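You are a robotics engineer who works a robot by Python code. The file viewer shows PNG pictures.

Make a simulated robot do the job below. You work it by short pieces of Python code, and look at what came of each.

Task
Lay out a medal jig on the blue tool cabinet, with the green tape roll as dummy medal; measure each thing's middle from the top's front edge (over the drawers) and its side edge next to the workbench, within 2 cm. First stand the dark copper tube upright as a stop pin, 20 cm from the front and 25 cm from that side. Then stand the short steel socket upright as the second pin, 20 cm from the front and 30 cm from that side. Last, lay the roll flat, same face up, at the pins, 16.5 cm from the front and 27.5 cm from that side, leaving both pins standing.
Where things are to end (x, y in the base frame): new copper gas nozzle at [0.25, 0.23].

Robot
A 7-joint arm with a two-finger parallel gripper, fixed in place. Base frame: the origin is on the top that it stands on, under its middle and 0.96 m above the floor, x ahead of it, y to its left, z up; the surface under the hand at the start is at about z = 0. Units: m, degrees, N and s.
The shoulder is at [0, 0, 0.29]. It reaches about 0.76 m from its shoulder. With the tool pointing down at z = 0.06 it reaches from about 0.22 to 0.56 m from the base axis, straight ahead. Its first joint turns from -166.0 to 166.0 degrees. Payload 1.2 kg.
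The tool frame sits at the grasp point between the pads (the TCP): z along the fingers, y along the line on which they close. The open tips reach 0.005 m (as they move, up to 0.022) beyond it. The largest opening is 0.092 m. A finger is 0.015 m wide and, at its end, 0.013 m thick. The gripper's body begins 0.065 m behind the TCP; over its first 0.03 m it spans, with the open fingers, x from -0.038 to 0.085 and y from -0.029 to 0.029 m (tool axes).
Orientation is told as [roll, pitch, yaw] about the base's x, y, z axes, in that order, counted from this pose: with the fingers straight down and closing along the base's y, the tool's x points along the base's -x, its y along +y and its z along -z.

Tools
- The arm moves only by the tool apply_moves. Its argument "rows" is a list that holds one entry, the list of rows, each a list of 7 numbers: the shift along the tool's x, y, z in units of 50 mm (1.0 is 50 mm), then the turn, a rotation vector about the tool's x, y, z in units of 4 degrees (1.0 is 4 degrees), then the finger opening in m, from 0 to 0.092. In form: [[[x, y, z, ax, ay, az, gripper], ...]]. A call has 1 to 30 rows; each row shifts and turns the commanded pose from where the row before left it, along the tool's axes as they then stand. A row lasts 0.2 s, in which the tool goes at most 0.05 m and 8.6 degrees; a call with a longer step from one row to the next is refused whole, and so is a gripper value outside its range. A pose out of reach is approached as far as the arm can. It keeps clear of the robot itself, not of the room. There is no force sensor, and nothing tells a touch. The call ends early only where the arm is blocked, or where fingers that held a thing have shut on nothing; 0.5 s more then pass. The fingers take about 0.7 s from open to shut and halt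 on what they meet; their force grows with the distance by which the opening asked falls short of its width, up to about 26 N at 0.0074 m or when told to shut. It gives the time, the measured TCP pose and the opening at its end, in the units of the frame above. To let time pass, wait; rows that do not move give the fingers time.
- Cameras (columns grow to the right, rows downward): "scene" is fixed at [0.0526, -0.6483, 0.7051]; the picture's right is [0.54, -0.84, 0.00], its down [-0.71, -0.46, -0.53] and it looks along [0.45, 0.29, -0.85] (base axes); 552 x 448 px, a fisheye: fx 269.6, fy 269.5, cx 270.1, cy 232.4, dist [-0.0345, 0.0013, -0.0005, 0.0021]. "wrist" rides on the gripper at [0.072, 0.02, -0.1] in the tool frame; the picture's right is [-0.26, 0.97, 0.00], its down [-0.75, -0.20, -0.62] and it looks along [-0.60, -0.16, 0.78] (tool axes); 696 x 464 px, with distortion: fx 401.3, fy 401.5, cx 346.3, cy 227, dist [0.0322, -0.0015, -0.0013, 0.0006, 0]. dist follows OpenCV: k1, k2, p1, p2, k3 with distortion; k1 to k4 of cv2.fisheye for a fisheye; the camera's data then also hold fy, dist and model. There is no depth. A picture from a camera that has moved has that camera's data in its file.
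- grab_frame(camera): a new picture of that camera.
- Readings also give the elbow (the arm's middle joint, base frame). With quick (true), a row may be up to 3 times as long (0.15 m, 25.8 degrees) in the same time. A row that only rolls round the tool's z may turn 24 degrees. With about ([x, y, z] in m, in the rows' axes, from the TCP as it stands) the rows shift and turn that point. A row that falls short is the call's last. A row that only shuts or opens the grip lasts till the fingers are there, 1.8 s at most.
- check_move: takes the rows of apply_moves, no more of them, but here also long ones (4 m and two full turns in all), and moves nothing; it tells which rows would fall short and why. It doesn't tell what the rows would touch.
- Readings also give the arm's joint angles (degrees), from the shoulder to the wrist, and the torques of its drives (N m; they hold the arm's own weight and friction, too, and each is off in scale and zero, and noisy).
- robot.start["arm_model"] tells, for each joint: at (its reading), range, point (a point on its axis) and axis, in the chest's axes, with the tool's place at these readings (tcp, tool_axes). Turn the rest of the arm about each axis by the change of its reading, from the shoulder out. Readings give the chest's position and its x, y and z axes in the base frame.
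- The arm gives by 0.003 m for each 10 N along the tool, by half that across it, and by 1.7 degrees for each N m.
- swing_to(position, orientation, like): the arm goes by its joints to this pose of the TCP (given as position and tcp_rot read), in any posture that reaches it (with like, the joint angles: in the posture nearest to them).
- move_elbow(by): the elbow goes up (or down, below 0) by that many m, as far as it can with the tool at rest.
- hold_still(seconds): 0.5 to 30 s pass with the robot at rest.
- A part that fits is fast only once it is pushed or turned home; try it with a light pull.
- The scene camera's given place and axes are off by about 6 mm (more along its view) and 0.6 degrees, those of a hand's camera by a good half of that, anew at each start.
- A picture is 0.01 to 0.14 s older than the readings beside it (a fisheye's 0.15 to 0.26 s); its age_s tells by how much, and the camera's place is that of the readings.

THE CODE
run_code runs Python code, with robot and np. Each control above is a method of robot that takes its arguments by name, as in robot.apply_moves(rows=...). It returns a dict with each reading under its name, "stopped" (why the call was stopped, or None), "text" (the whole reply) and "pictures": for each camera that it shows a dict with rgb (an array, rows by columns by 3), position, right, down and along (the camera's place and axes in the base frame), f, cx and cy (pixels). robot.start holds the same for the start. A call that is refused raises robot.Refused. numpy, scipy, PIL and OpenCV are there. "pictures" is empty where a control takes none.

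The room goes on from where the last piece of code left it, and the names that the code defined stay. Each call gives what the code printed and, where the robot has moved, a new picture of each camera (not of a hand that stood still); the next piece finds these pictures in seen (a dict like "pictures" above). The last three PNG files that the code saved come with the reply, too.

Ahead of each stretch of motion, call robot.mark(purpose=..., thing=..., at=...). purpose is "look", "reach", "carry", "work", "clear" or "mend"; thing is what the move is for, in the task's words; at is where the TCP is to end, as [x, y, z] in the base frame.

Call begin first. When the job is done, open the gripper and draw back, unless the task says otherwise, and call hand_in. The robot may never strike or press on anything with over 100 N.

Request:
begin()

```text
The code runs in /workdir/runs/start0.
time: 0.0
position: [0.1236, 0.2878, 0.2419]
tcp_rot: [0.1, -0.1, 0.0]
opening: 0.092
joint angles: [-67.7, 9.5, -1.0, 116.3, -0.3, 54.2, 66.9]
joint torques: [-0.13, -5.16, -0.34, -3.49, 0.12, -0.04, 0.02]
elbow: [0.0288, 0.072, 0.5726]
chest position: [-0.0002, -0.0001, 0.2895]
chest axes: [[1.0, 0.0, 0.0], [0.0, 1.0, 0.0], [0.0, 0.0, 1.0]]
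at 0 s; pictures: scene, wrist
```

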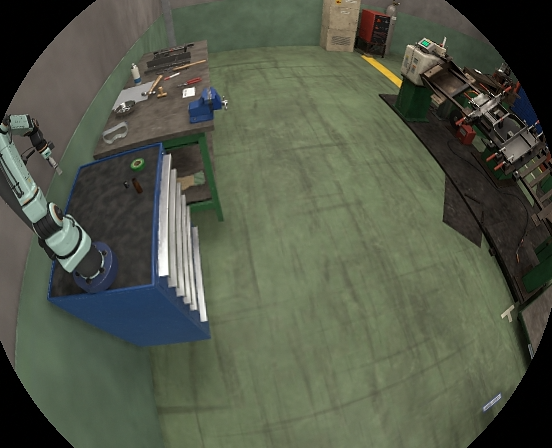

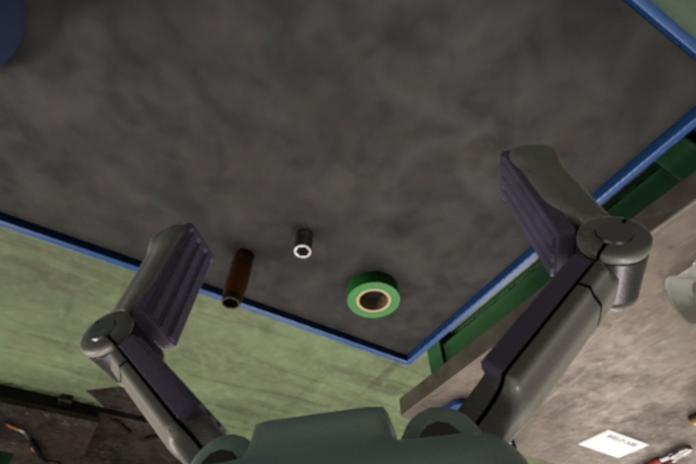

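```python
import cv2
from PIL import Image
S=robot.start
print(S.keys())
for k,v in S.items():
    if k not in('pictures',): print(k,v)
for n,p in S['pictures'].items():
    print(n,{k:v for k,v in p.items() if k!='rgb'})
sc=S['pictures']['scene']['rgb']; wr=S['pictures']['wrist']['rgb']
Image.fromarray(sc[100:360,0:260]).resize((1300,1300),Image.BICUBIC).save('a.png')
Image.fromarray(wr).resize((1392,928),Image.BICUBIC).save('b.png')
Image.fromarray(wr[200:380,190:450]).resize((1560,1080),Image.BICUBIC).save('c.png')
```

```text
dict_keys(['stopped', 'text', 'time', 'position', 'tcp_rot', 'opening', 'joint angles', 'joint torques', 'elbow', 'chest position', 'chest axes', 'pictures', 'arm_model'])
stopped None
text time: 0.0
position: [0.1236, 0.2878, 0.2419]
tcp_rot: [0.1, -0.1, 0.0]
opening: 0.092
joint angles: [-67.7, 9.5, -1.0, 116.3, -0.3, 54.2, 66.9]
joint torques: [-0.13, -5.16, -0.34, -3.49, 0.12, -0.04, 0.02]
elbow: [0.0288, 0.072, 0.5726]
chest position: [-0.0002, -0.0001, 0.2895]
chest axes: [[1.0, 0.0, 0.0], [0.0, 1.0, 0.0], [0.0, 0.0, 1.0]]
time 0.0
position [0.1236, 0.2878, 0.2419]
tcp_rot [0.1, -0.1, 0.0]
opening 0.092
joint angles [-67.7, 9.5, -1.0, 116.3, -0.3, 54.2, 66.9]
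joint torques [-0.13, -5.16, -0.34, -3.49, 0.12, -0.04, 0.02]
elbow [0.0288, 0.072, 0.5726]
chest position [-0.0002, -0.0001, 0.2895]
chest axes [[1.0, 0.0, 0.0], [0.0, 1.0, 0.0], [0.0, 0.0, 1.0]]
arm_model {'at': [-67.66, 9.51, -0.96, 116.3, -0.27, 54.19, 66.93], 'range': [[-164.0, 164.0], [-84.0, 118.0], [-147.0, 147.0], [2.0, 147.0], [-84.0, 84.0], [-115.0, 115.0], [-172.0, 172.0]], 'point': [[0.0, 0.0, -0.1], [0.0, 0.0, 0.0], [0.0055, 0.0133, 0.0858], [0.0299, 0.0715, 0.2811], [0.1064, 0.2484, 0.179], [0.1236, 0.2887, 0.1474], [0.1236, 0.2887, 0.0774]], 'axis': [[0.0, 0.0, -1.0], [-0.9249, 0.3802, 0.0], [0.0628, 0.1528, 0.9863], [-0.9185, 0.3955, -0.0028], [-0.2293, -0.5383, -0.8109], [-0.92, 0.3919, 0.0], [0.0, 0.0, -1.0]], 'slides': [False, False, False, False, False, False, False], 'tcp': [0.1236, 0.2887, -0.0486], 'tool_axes': [[-1.0, 0.0, 0.0], [0.0, 1.0, 0.0], [0.0, 0.0, -1.0]]}
scene {'position': array([ 0.0526, -0.6483,  0.7051]), 'right': array([ 0.5412, -0.8409,  0.    ]), 'down': array([-0.7111, -0.4577, -0.5338]), 'along': array([ 0.4488,  0.2889, -0.8456]), 'f': 269.6, 'cx': 270.1, 'cy': 232.4, 'fy': 269.5, 'dist': array([-0.0345,  0.0013, -0.0005,  0.0021]), 'model': 'fisheye', 'age_s': 0.228}
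wrist {'position': array([0.0489, 0.3088, 0.3417]), 'right': array([0.2613, 0.9653, 0.    ]), 'down': array([ 0.7539, -0.2042,  0.6244]), 'along': array([ 0.6028, -0.1632, -0.7811]), 'f': 401.3, 'cx': 346.3, 'cy': 227.0, 'fy': 401.5, 'dist': array([ 0.0322, -0.0015, -0.0013,  0.0006,  0.    ]), 'model': 'radial', 'age_s': 0.045}
at 0 s; pictures: a.png, b.png, c.png
```

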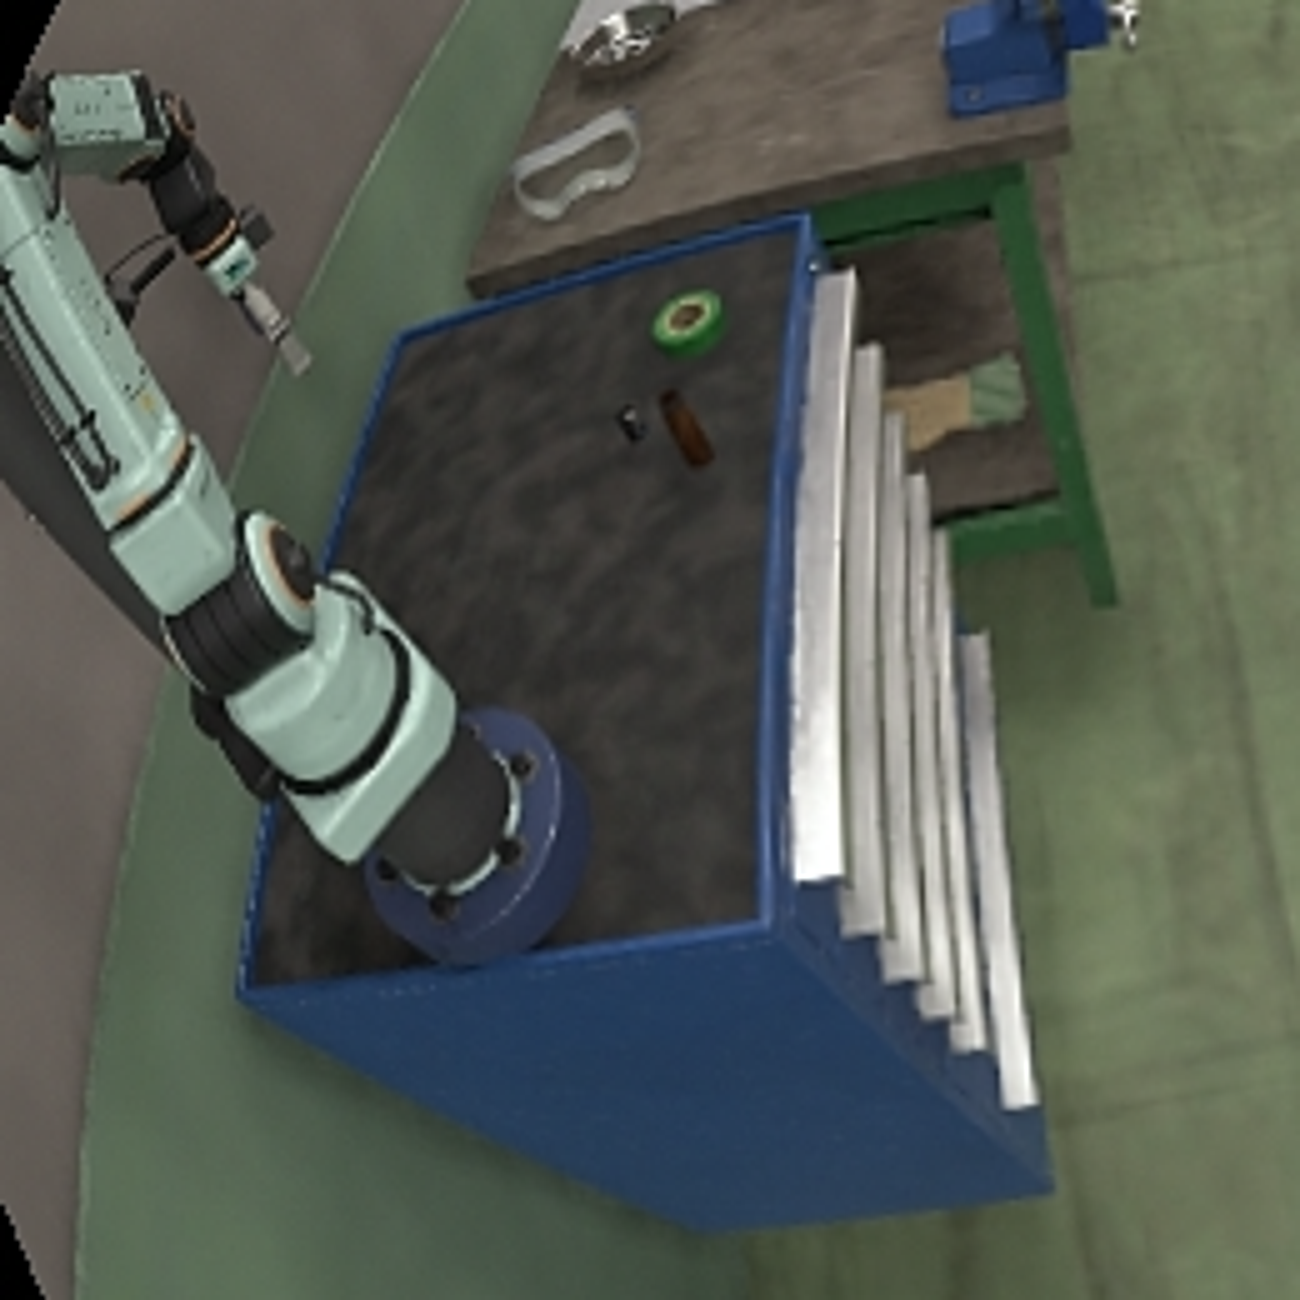

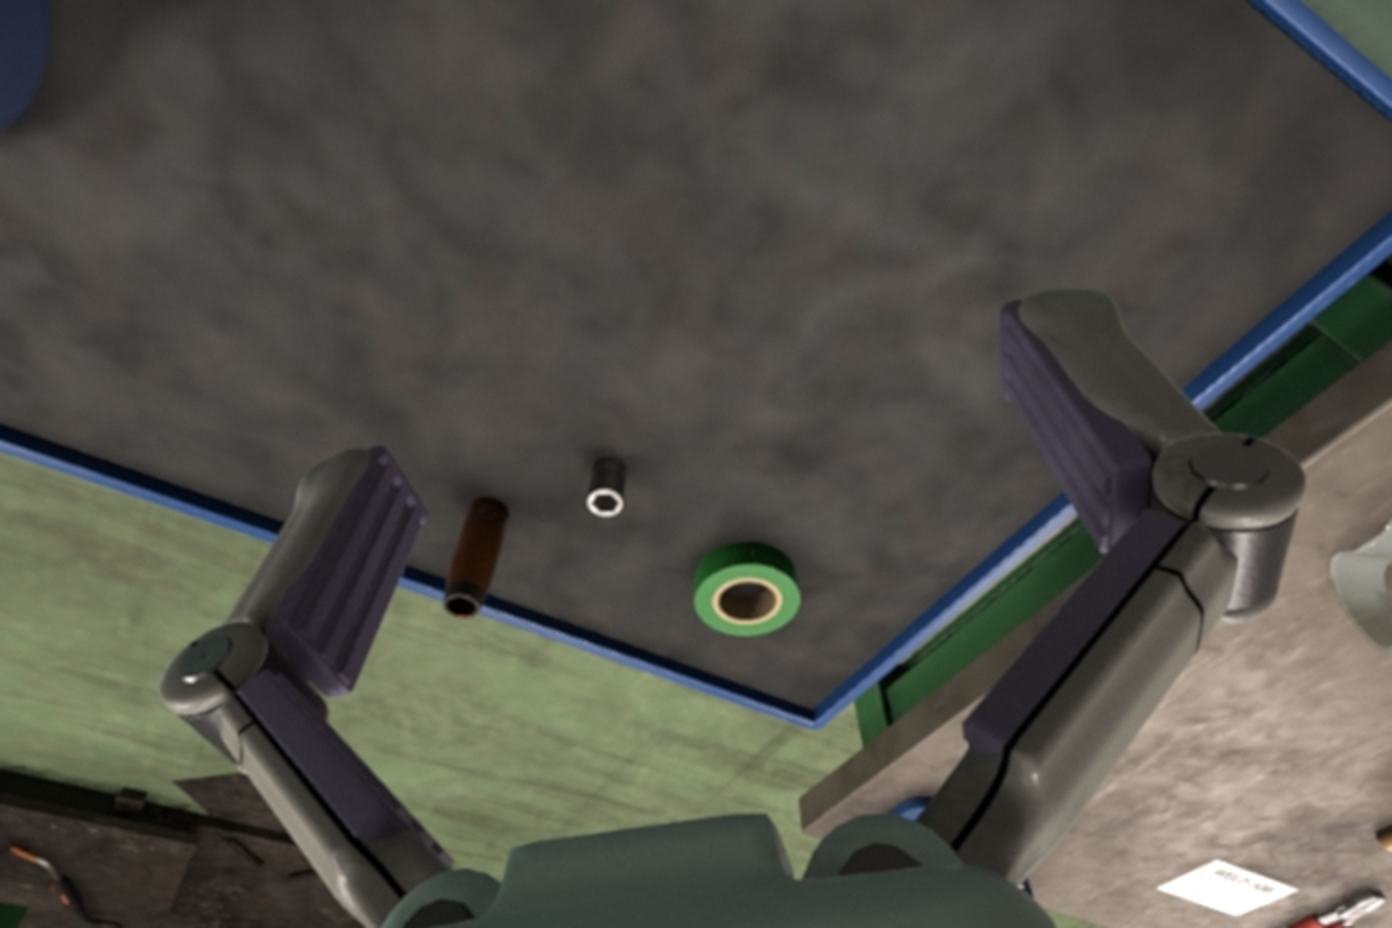

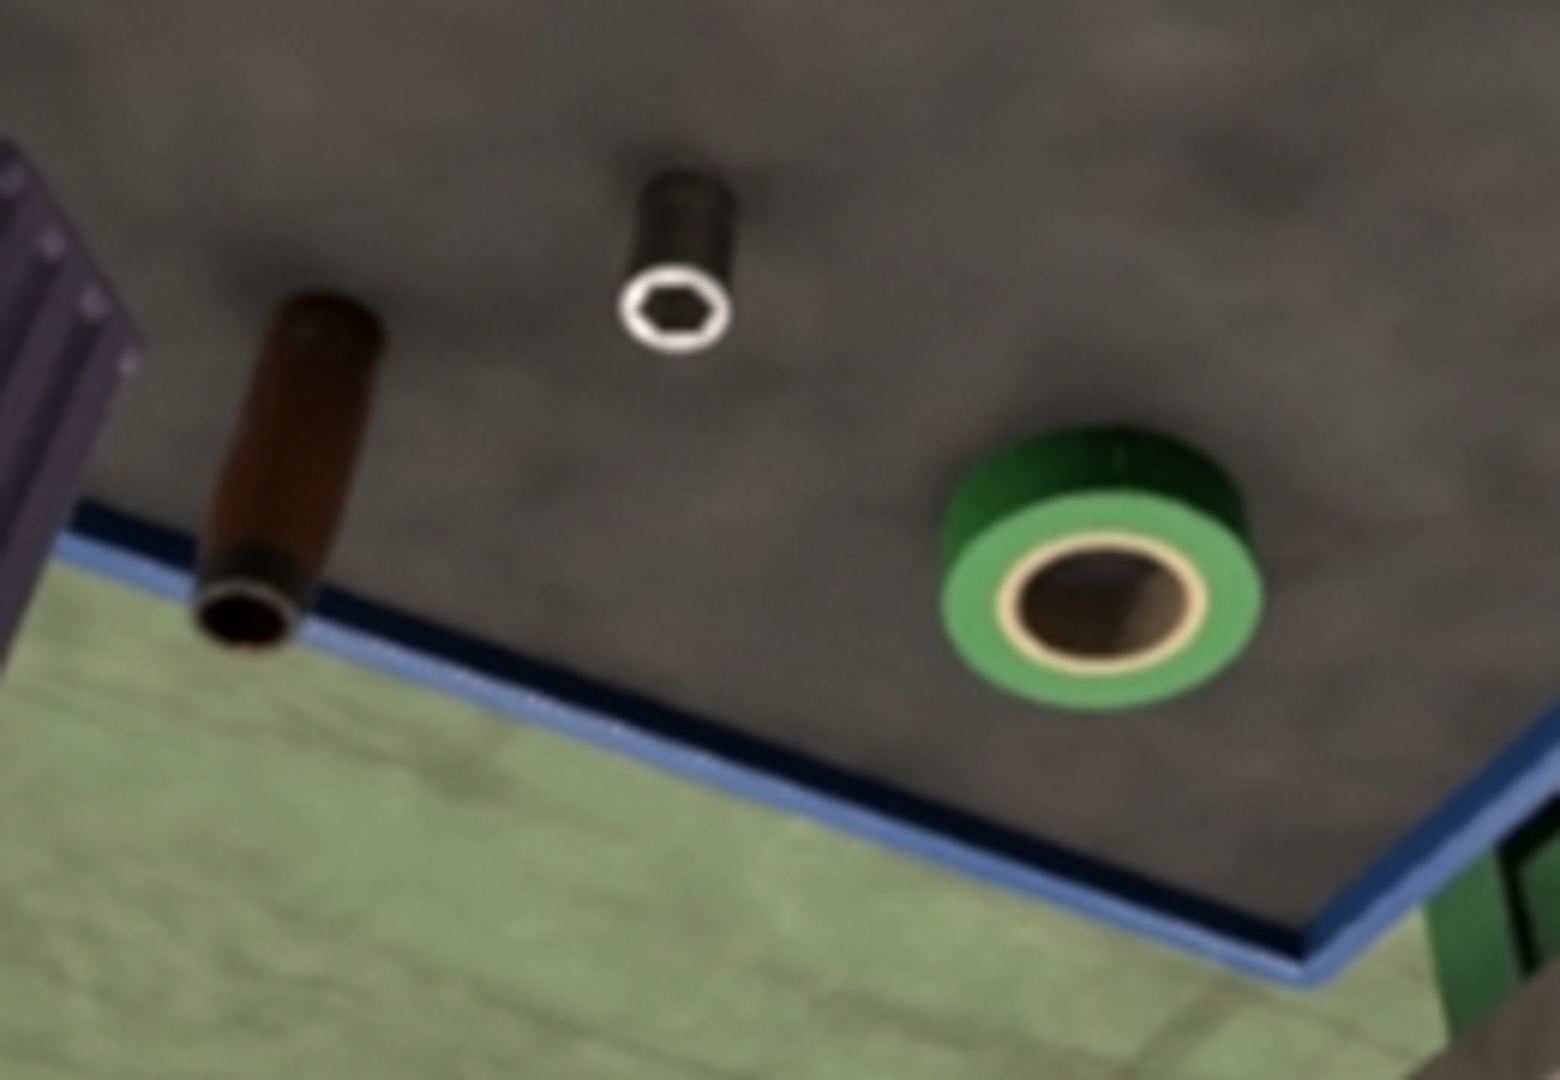

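```python
from scipy.spatial.transform import Rotation as Rot
from scipy.optimize import least_squares
def Kof(p): return np.array([[p['f'],0,p['cx']],[0,p.get('fy',p['f']),p['cy']],[0,0,1.]])
def Rof(p): return np.array([p['right'],p['down'],p['along']],float)
def rays(p,uv):
    uv=np.array(uv,float).reshape(-1,1,2)
    if p['model']=='fisheye': n=cv2.fisheye.undistortPoints(uv,Kof(p),np.array(p['dist'],float))
    else: n=cv2.undistortPoints(uv,Kof(p),np.array(p['dist'],float))
    n=n.reshape(-1,2); d=np.c_[n,np.ones(len(n))]@Rof(p)
    return d/np.linalg.norm(d,axis=1)[:,None]
def onz(p,uv,z=0):
    d=rays(p,uv); o=np.array(p['position']); return o+d*((z-o[2])/d[:,2])[:,None]
def proj(p,X):
    X=np.array(X,float).reshape(-1,3); c=(X-p['position'])@Rof(p).T
    if p['model']=='fisheye':
        r=np.hypot(c[:,0],c[:,1]); th=np.arctan2(r,c[:,2]); k=p['dist']
        td=th*(1+k[0]*th**2+k[1]*th**4+k[2]*th**6+k[3]*th**8)
        return np.c_[p['f']*td*c[:,0]/r+p['cx'],p['fy']*td*c[:,1]/r+p['cy']]
    x=c[:,0]/c[:,2]; y=c[:,1]/c[:,2]; k1,k2,p1,p2,k3=p['dist']; r2=x*x+y*y
    g=1+k1*r2+k2*r2*r2+k3*r2**3
    u=np.c_[p['f']*(x*g+2*p1*x*y+p2*(r2+2*x*x))+p['cx'],p['fy']*(y*g+p1*(r2+2*y*y)+2*p2*x*y)+p['cy']]
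    u[(c[:,2]<=0)|(r2>4)]=-1e4
    return u
def tri(obs):
    A=np.zeros((3,3));b=np.zeros(3);L=[]
    for p,uv in obs:
        d=rays(p,uv)[0];M=np.eye(3)-np.outer(d,d);A+=M;b+=M@p['position'];L.append((M,p['position']))
    X=np.linalg.solve(A,b); return X,[float(np.linalg.norm(M@(X-o))) for M,o in L]
def ortho(p,z=0,x0=-0.3,x1=0.65,y0=-0.3,y1=0.65,res=0.001):
    xs=np.arange(x0,x1,res);ys=np.arange(y1,y0,-res)
    X,Y=np.meshgrid(xs,ys);u=proj(p,np.c_[X.ravel(),Y.ravel(),np.full(X.size,z)]).astype(np.float32)
    im=cv2.remap(p['rgb'],u[:,0].reshape(X.shape),u[:,1].reshape(X.shape),cv2.INTER_CUBIC)
    im=np.ascontiguousarray(im)
    for g in np.arange(-1,1,0.1):
        c=int(round((g-x0)/res)); r=int(round((y1-g)/res))
        cv2.line(im,(c,0),(c,im.shape[0]),(255,255,0) if abs(g)<1e-6 else (130,130,130),1)
        cv2.line(im,(0,r),(im.shape[1],r),(255,255,0) if abs(g)<1e-6 else (130,130,130),1)
    return im
ps=S['pictures']['scene'];pw=S['pictures']['wrist']
np.set_printoptions(precision=4,suppress=True)
Image.fromarray(ortho(ps)).save('a.png');Image.fromarray(ortho(pw)).save('b.png')
def cw(x,y): return [190+(x+.5)/6-.5,200+(y+.5)/6-.5]
def cs(x,y): return [(x+.5)/5-.5,100+(y+.5)/5-.5]
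print('tube top',tri([(pw,cw(246,615)),(ps,cs(668,397))]))
print('sock top',tri([(pw,cw(676,308)),(ps,cs(626,413))]))
print('roll top',tri([(pw,cw(1102,602)),(ps,cs(686,317))]))
print('corner top',tri([(pw,cw(1310,990)),(ps,cs(810,212))]))
```

```text
tube top (array([0.3156, 0.1151, 0.072 ]), [0.0033252234085803926, 0.003325223408580503])
sock top (array([0.3038, 0.1903, 0.0286]), [0.004423166766265373, 0.004423166766265314])
roll top (array([0.4069, 0.2431, 0.0208]), [0.004013845819068855, 0.004013845819068805])
corner top (array([0.5649, 0.2582, 0.0111]), [0.004630740123330405, 0.004630740123330397])
at 0 s; pictures: a.png, b.png
```

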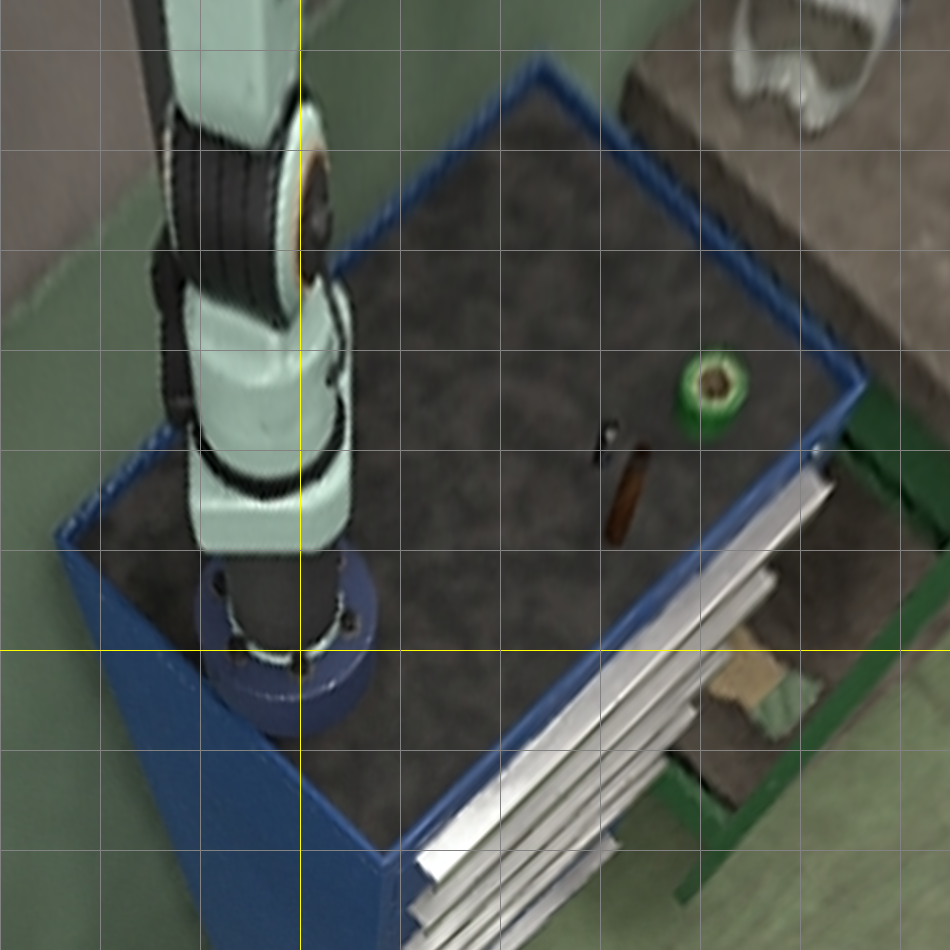

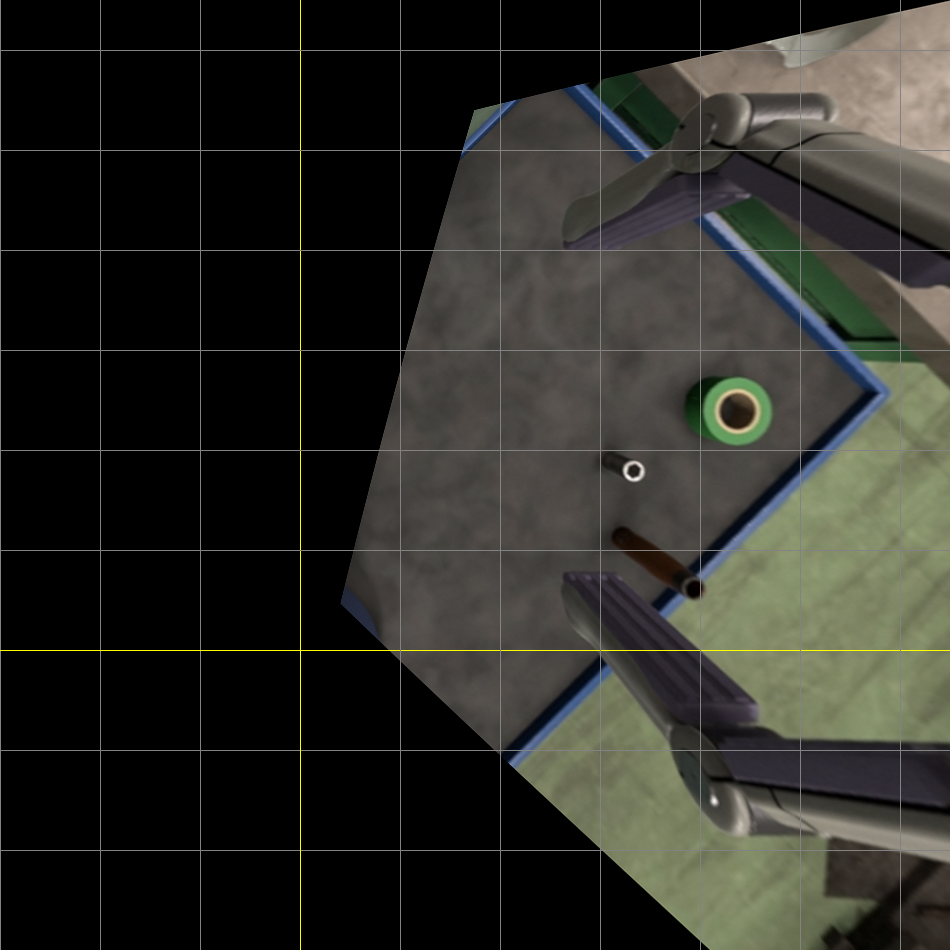

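```python
def crop(p,x0,y0,w,h,s,name,pts=None,gain=1.0):
    im=np.clip(p['rgb'][y0:y0+h,x0:x0+w].astype(float)*gain,0,255).astype(np.uint8)
    im=cv2.resize(im,None,fx=s,fy=s,interpolation=cv2.INTER_CUBIC)
    if pts is not None:
        for q in pts:
            cv2.circle(im,(int(round((q[0]-x0+.5)*s-.5)),int(round((q[1]-y0+.5)*s-.5))),1,(255,0,255),-1)
    Image.fromarray(im).save(name)
def samp(p,X):
    u=proj(p,X).astype(np.float32)
    return cv2.remap(p['rgb'].astype(np.float32),u[:,0].reshape(-1,1),u[:,1].reshape(-1,1),cv2.INTER_LINEAR).reshape(-1,3)
U=np.array([-1,-1,0])/2**.5;V=np.array([-1,1,0])/2**.5
def edgepts(p,C,dirn,inw,ts,z):
    out=[];inn=[]
    for t in ts:
        s=np.arange(-0.03,0.04,0.0002)
        X=np.array([C[0],C[1],z])+t*dirn+s[:,None]*inw
        c=samp(p,X);b=(c[:,2]-c[:,0])/(c.sum(1)+30)
        ii=np.where(b>0.05)[0]
        if len(ii)<15: continue
        out.append((t,s[ii[0]],s[ii[-1]]))
    return np.array(out)
C=[0.568,0.258]
for nm,p in(('w',pw),('s',ps)):
  for z in (0.012,0.0):
    print(nm,z,'front');print(edgepts(p,C,U,V,np.arange(0.04,0.66,0.05),z).T)
    print(nm,z,'side');print(edgepts(p,C,V,U,np.arange(0.04,0.44,0.04),z).T)
crop(pw,370,300,100,80,12,'a.png')
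crop(ps,110,135,70,70,16,'b.png',gain=1.5)
```

```text
w 0.012 front
[[ 0.04    0.09    0.14    0.19    0.24    0.29    0.39    0.44    0.49  ]
 [-0.0034 -0.0034 -0.0028 -0.0022 -0.002  -0.0022 -0.0022 -0.0016 -0.0016]
 [ 0.0164  0.0166  0.017   0.0168  0.017   0.0176  0.0178  0.018   0.018 ]]
w 0.012 side
[[ 0.04    0.08    0.12    0.16    0.2     0.24    0.36    0.4   ]
 [-0.0066 -0.0112 -0.0048 -0.0038 -0.003  -0.0028 -0.0072 -0.0078]
 [ 0.015   0.0146  0.0148  0.015   0.0144  0.0144  0.0146  0.0146]]
w 0.0 front
[[ 0.04    0.09    0.14    0.19    0.24    0.29    0.39    0.44    0.49  ]
 [-0.0182 -0.018  -0.0178 -0.017  -0.0166 -0.017  -0.017  -0.0166 -0.0162]
 [ 0.0024  0.0026  0.003   0.0028  0.003   0.0034  0.0036  0.0038  0.004 ]]
w 0.0 side
[[ 0.04    0.08    0.12    0.16    0.2     0.24    0.36    0.4   ]
 [-0.0202 -0.0184 -0.0168 -0.0158 -0.0148 -0.0148 -0.0274 -0.02  ]
 [ 0.0034  0.0032  0.003   0.0032  0.0032  0.0032  0.003   0.003 ]]
s 0.012 front
[[ 0.04    0.09    0.14    0.19    0.24    0.29    0.34    0.39    0.44
   0.49    0.54    0.59    0.64  ]
 [-0.0142 -0.0248 -0.0132 -0.0128 -0.0132 -0.0128 -0.0132 -0.0118 -0.0128
  -0.0128 -0.013  -0.0114 -0.0112]
 [ 0.024   0.0152  0.0164  0.0152  0.014   0.0154  0.0152  0.0138  0.0146
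   0.0136  0.0144  0.0146  0.0144]]
s 0.012 side
[[ 0.04    0.08    0.12    0.16    0.2     0.24    0.28    0.32    0.36
   0.4   ]
 [-0.0014 -0.0014 -0.0018 -0.0022 -0.003  -0.0006 -0.0014 -0.0018 -0.0012
   0.0026]
 [ 0.0378  0.0364  0.0368  0.0366  0.0398  0.0366  0.0384  0.0368  0.037
   0.0374]]
s 0.0 front
[[ 0.04    0.09    0.14    0.19    0.24    0.29    0.34    0.39    0.44
   0.49    0.54    0.59    0.64  ]
 [-0.0138 -0.0198 -0.0088 -0.0084 -0.0098 -0.0084 -0.0082 -0.0074 -0.0082
  -0.0072 -0.0082 -0.0068 -0.0076]
 [ 0.0206  0.0198  0.0212  0.0194  0.0192  0.0202  0.0198  0.02    0.0198
   0.0186  0.0196  0.0192  0.0198]]
s 0.0 side
[[ 0.04    0.08    0.12    0.16    0.2     0.24    0.28    0.32    0.36
   0.4   ]
 [-0.0186 -0.0186 -0.019  -0.019  -0.0194 -0.0186 -0.018  -0.0192 -0.0186
  -0.015 ]
 [ 0.0214  0.0196  0.0194  0.021   0.0216  0.0198  0.0208  0.0194  0.0196
   0.0222]]
at 0 s; pictures: a.png, b.png
```

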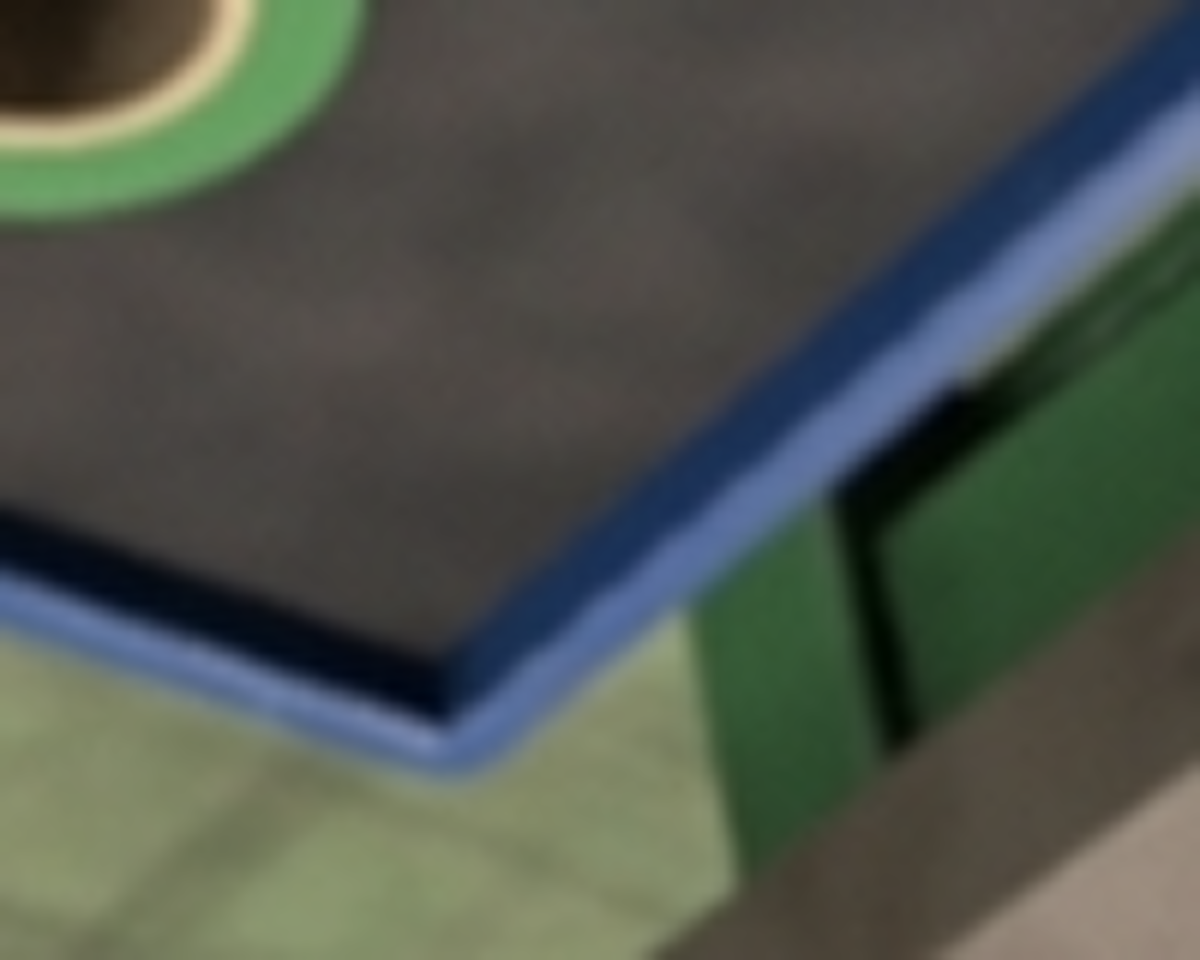

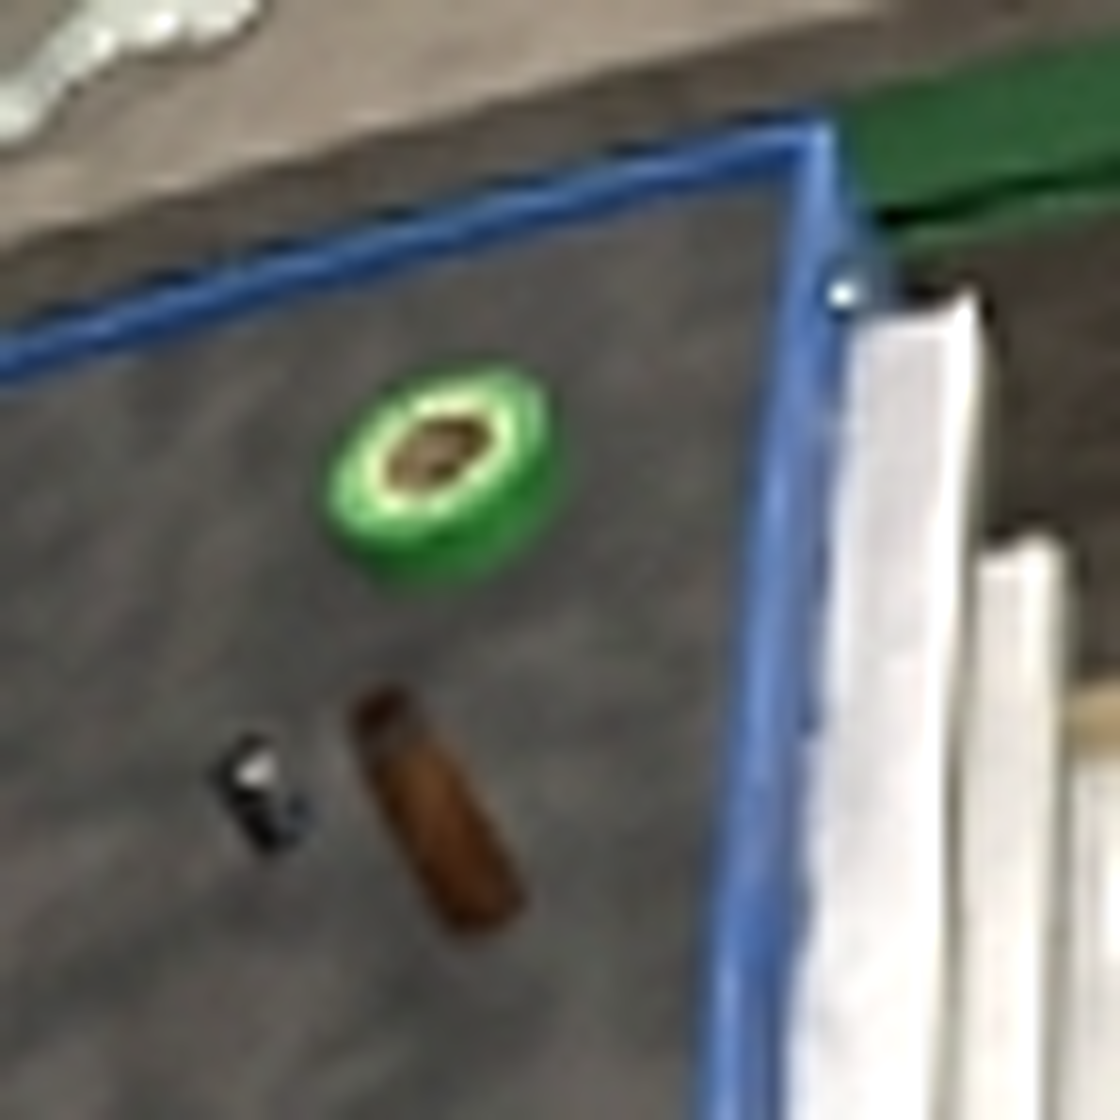

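```python
from scipy.spatial.transform import Slerp
R0=np.diag([-1.,1,-1])
def Rt(yaw,tilt=0): return Rot.from_euler('z',yaw,degrees=True).as_matrix()@Rot.from_euler('y',tilt,degrees=True).as_matrix()@R0
def Rread(r): return Rot.from_euler('xyz',r['tcp_rot'],degrees=True).as_matrix()@R0
cmd={'p':np.array([0.1236,0.2883,0.2416]),'R':Rt(0),'g':0.092}
def dense(pts,rad=0.03):
    pts=[np.array(q,float) for q in pts];out=[pts[0]]
    for i in range(1,len(pts)-1):
        a,b,c=pts[i-1],pts[i],pts[i+1];la=np.linalg.norm(a-b);lc=np.linalg.norm(c-b)
        A=b+(a-b)/la*min(rad,la*(0.7 if i==1 else .5));Cc=b+(c-b)/lc*min(rad,lc*(0.7 if i==len(pts)-2 else .5))
        for t in np.linspace(0,1,20): out.append((1-t)**2*A+2*t*(1-t)*b+t*t*Cc)
    out.append(pts[-1]);return np.array(out)
def plan(pts,R=None,g=None,step=0.035,rad=0.03,n=None,rspan=(0,1),gspan=(0,1)):
    R=cmd['R'] if R is None else R; g=cmd['g'] if g is None else g
    D=dense([cmd['p']]+list(pts),rad);s=np.r_[0,np.cumsum(np.linalg.norm(np.diff(D,axis=0),axis=1))]
    ang=np.degrees(Rot.from_matrix(cmd['R'].T@R).magnitude())
    if n is None: n=max(2,int(np.ceil(1.35*s[-1]/step)),int(np.ceil(1.35*ang/8/(rspan[1]-rspan[0]))))
    sl=Slerp([0,1],Rot.from_matrix([cmd['R'],R]));rows=[];p=cmd['p'].copy();Rc=cmd['R'].copy()
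    for i in range(1,n+1):
        t=i/n;f=0.3*t+0.7*(3*t*t-2*t**3)
        q=np.array([np.interp(f*s[-1],s,D[:,k]) for k in range(3)])
        Rn=sl(np.clip((f-rspan[0])/(rspan[1]-rspan[0]),0,1)).as_matrix()
        gg=cmd['g']+(g-cmd['g'])*np.clip((f-gspan[0])/(gspan[1]-gspan[0]),0,1)
        rows.append([float(v) for v in np.r_[Rc.T@(q-p)/0.05,np.degrees(Rot.from_matrix(Rc.T@Rn).as_rotvec())/4,np.clip(gg,0,0.092)]])
        p,Rc=q,Rn
    return rows,{'p':p,'R':Rc,'g':g}
log=[]
def run(pl):
    rows,end=pl
    r=robot.apply_moves(rows=[rows]);cmd.update(end);log.append((dict(cmd),r))
    print('stopped',r['stopped'],'t',r['time'],'pos',r['position'],'cmd',cmd['p'],'rot',r['tcp_rot'],'open',r['opening'],'\n  q',r['joint angles'],'tau',r['joint torques'])
    return r
def grip(g,n=1):
    return run(([[0,0,0,0,0,0,g]]*n,{'g':g}))
views=[pw]
hov=[0.319,0.113,0.125]
pl=plan([[0.319,0.113,0.165],hov],R=Rt(45),g=0.055,step=0.045,rad=0.06)
print(len(pl[0]));ck=robot.check_move(rows=[pl[0]]);print(ck['text'])
robot.mark(purpose='reach',thing='dark copper tube',at=[0.319,0.113,0.045])
r=run(pl)
```

```text
10
every row is in reach
stopped None t 2.9 pos [0.3206, 0.1157, 0.1249] cmd [0.319 0.113 0.125] rot [0.2, 0.0, 45.0] open 0.0541 
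  q [-37.0, 30.9, -23.4, 117.3, -14.1, 33.3, -20.6] tau [-0.67, -6.87, -0.92, -2.47, 0.2, 0.07, 0.06]
at 3 s; pictures: scene, wrist
```

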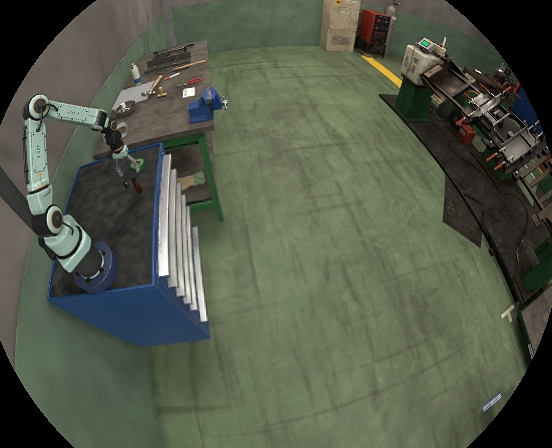

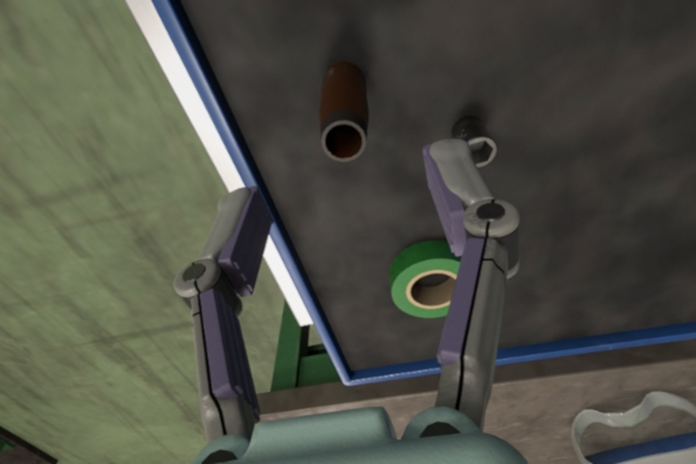

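```python
p1=seen['wrist'];views.append(p1)
print({k:v for k,v in p1.items() if k!='rgb'})
print(r['pictures'].keys())
if 'wrist' in r['pictures']: print({k:v for k,v in r['pictures']['wrist'].items() if k!='rgb'})
print('cam in tool',Rread(r).T@(p1['position']-r['position']), Rread(S).T@(pw['position']-S['position']))
print(Rof(p1)@Rread(r)); print(Rof(pw)@Rread(S))
g=robot.grab_frame(camera='wrist');print(g['text']);print({k:v for k,v in g['pictures']['wrist'].items() if k!='rgb'})
AM=S['arm_model']
def fk(q):
    T=np.eye(4)
    for a,pt,ax,qq in zip(AM['at'],AM['point'],AM['axis'],q):
        Rm=Rot.from_rotvec(np.array(ax)/np.linalg.norm(ax)*np.radians(qq-a)).as_matrix();M=np.eye(4);M[:3,:3]=Rm;M[:3,3]=pt-Rm@pt;T=T@M
    return T[:3,:3]@AM['tcp']+T[:3,3]+[0,0,0.29],T[:3,:3]@np.array(AM['tool_axes']).T
print(fk(r['joint angles']))
crop(p1,300,50,220,130,7,'a.png',gain=1.5)
crop(p1,320,220,180,180,6,'b.png',gain=1.3)
```

```text
{'position': array([0.2535, 0.0795, 0.2255]), 'right': array([-0.4981,  0.8671,  0.0001]), 'down': array([0.6773, 0.389 , 0.6245]), 'along': array([ 0.5414,  0.3112, -0.781 ]), 'f': 401.3, 'cx': 346.3, 'cy': 227.0, 'fy': 401.5, 'dist': array([ 0.0322, -0.0015, -0.0013,  0.0006,  0.    ]), 'model': 'radial', 'age_s': 0.026}
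dict_keys([])
cam in tool [ 0.073   0.0222 -0.1005] [ 0.0745  0.0212 -0.0999]
[[-0.2609  0.9653  0.0033]
 [-0.754  -0.2017 -0.6252]
 [-0.6029 -0.1655  0.7804]]
[[-0.2613  0.9653  0.0021]
 [-0.755  -0.2031 -0.6234]
 [-0.6014 -0.1646  0.7819]]
taken
{'position': array([0.2535, 0.0795, 0.2255]), 'right': array([-0.4981,  0.8671,  0.0001]), 'down': array([0.6773, 0.389 , 0.6245]), 'along': array([ 0.5414,  0.3112, -0.781 ]), 'f': 401.3, 'cx': 346.3, 'cy': 227.0, 'fy': 401.5, 'dist': array([ 0.0322, -0.0015, -0.0013,  0.0006,  0.    ]), 'model': 'radial', 'age_s': 0.026}
(array([0.3201, 0.1161, 0.1244]), array([[-0.7066, -0.7076, -0.003 ],
       [-0.7076,  0.7066, -0.0012],
       [ 0.003 ,  0.0013, -1.    ]]))
at 3 s; pictures: a.png, b.png
```

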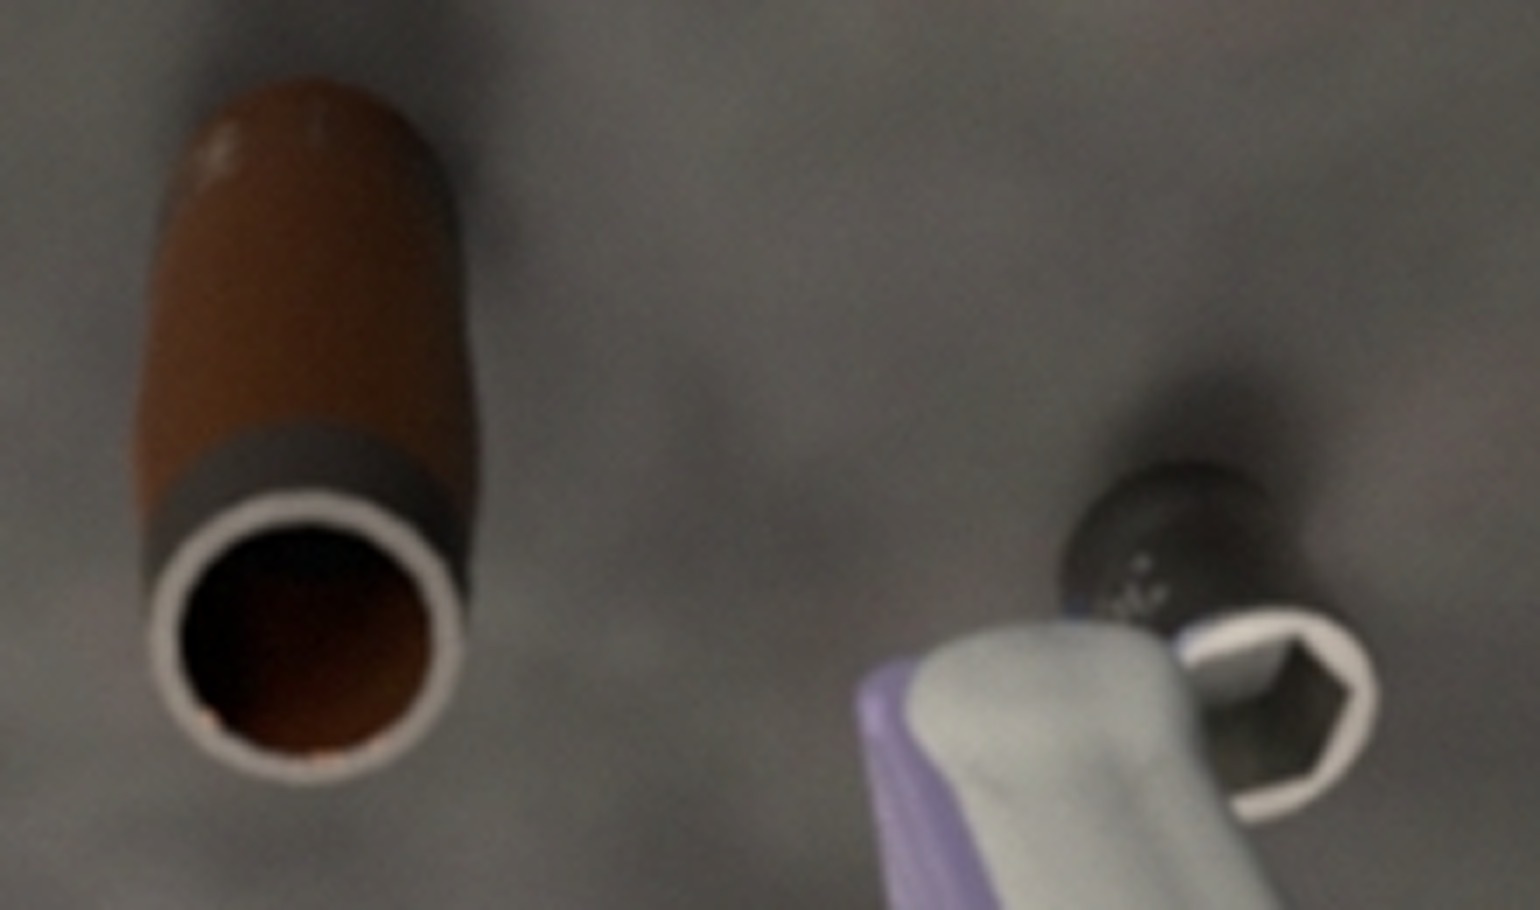

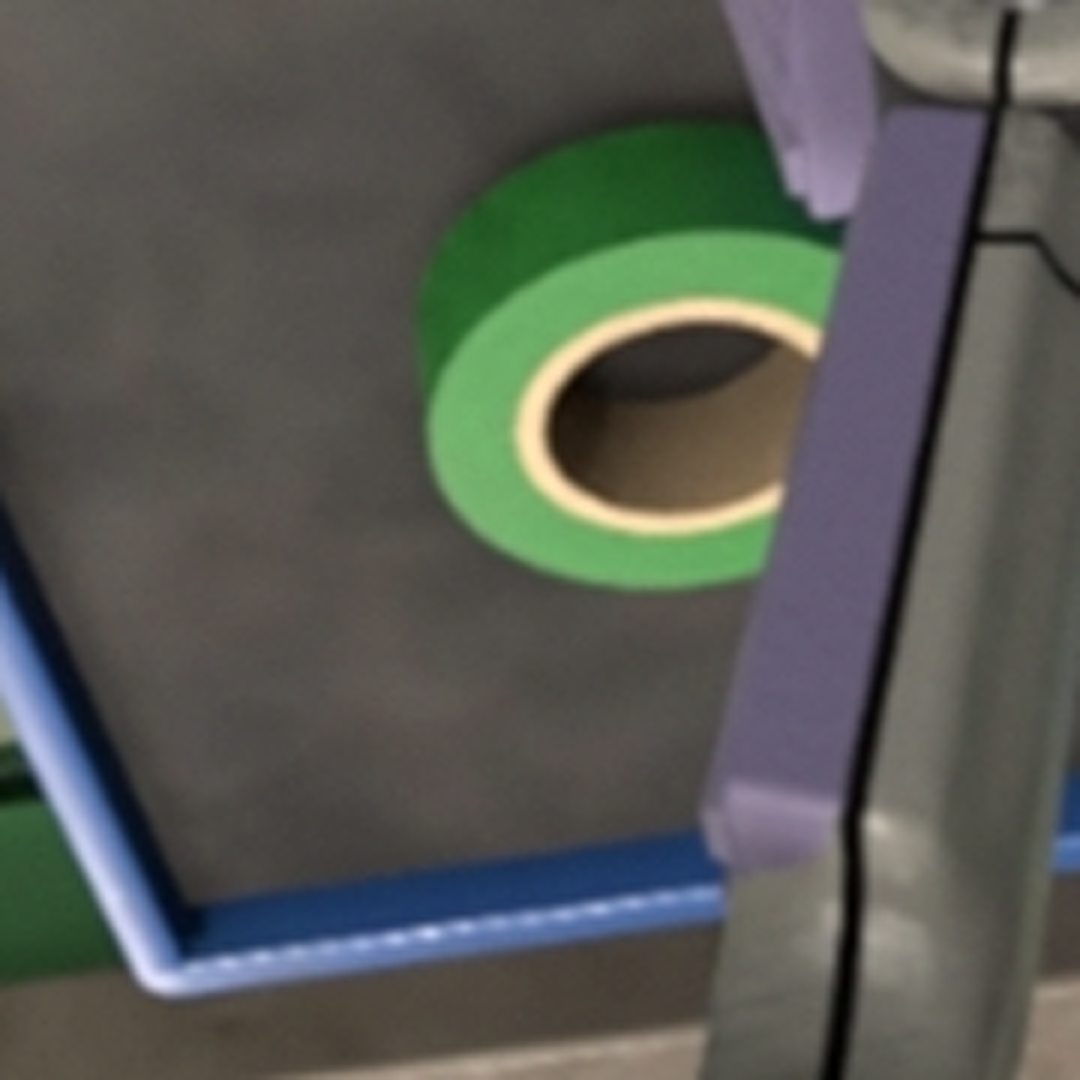

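```python
def cp(x0,y0,s): return lambda x,y:[x0+(x+.5)/s-.5,y0+(y+.5)/s-.5]
a=cp(300,50,7);b=cp(320,220,6);c=cp(370,300,12)
print('tube top',tri([(pw,cw(246,615)),(p1,a(307,638))]))
print('sock top',tri([(pw,cw(676,308)),(p1,a(1262,716))]))
print('roll top',tri([(pw,cw(1102,603)),(p1,b(685,420))]))
print('corner inner',tri([(pw,c(440,658)),(p1,b(190,906))]))
print('corner inner top',tri([(pw,c(447,728)),(p1,b(180,962))]))
print('tube foot near edge',onz(p1,a(310,76)),onz(pw,cw(330,292)))
# finger symmetric features in tool frame
pt=dict(pw);M=Rof(pw)@Rt(0);pt.update(position=np.array([0.072,0.02,-0.1]),right=M[0],down=M[1],along=M[2])
crop(p1,160,170,130,140,7,'a.png',gain=1.5);crop(p1,400,120,130,140,7,'b.png',gain=1.5)
im=np.hstack([ortho(pw,0,0.1,0.62,0.0,0.45,0.00065),ortho(p1,0,0.1,0.62,0.0,0.45,0.00065)]);Image.fromarray(np.clip(im*1.6,0,255).astype(np.uint8)).save('c.png')
```

```text
tube top (array([0.3191, 0.1159, 0.0738]), [0.0006767154829996205, 0.0006767154829997613])
sock top (array([0.3068, 0.1921, 0.0326]), [0.000630813839219408, 0.0006308138392194225])
roll top (array([0.4114, 0.2442, 0.0235]), [0.0009602935317989317, 0.0009602935317990005])
corner inner (array([0.5579, 0.2602, 0.0055]), [0.0010409201401507145, 0.001040920140150755])
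corner inner top (array([0.5602, 0.2597, 0.0138]), [0.0014238022199939272, 0.0014238022199938533])
tube foot near edge [[0.3111 0.1111 0.    ]] [[0.3123 0.1177 0.    ]]
at 3 s; pictures: a.png, b.png, c.png
```

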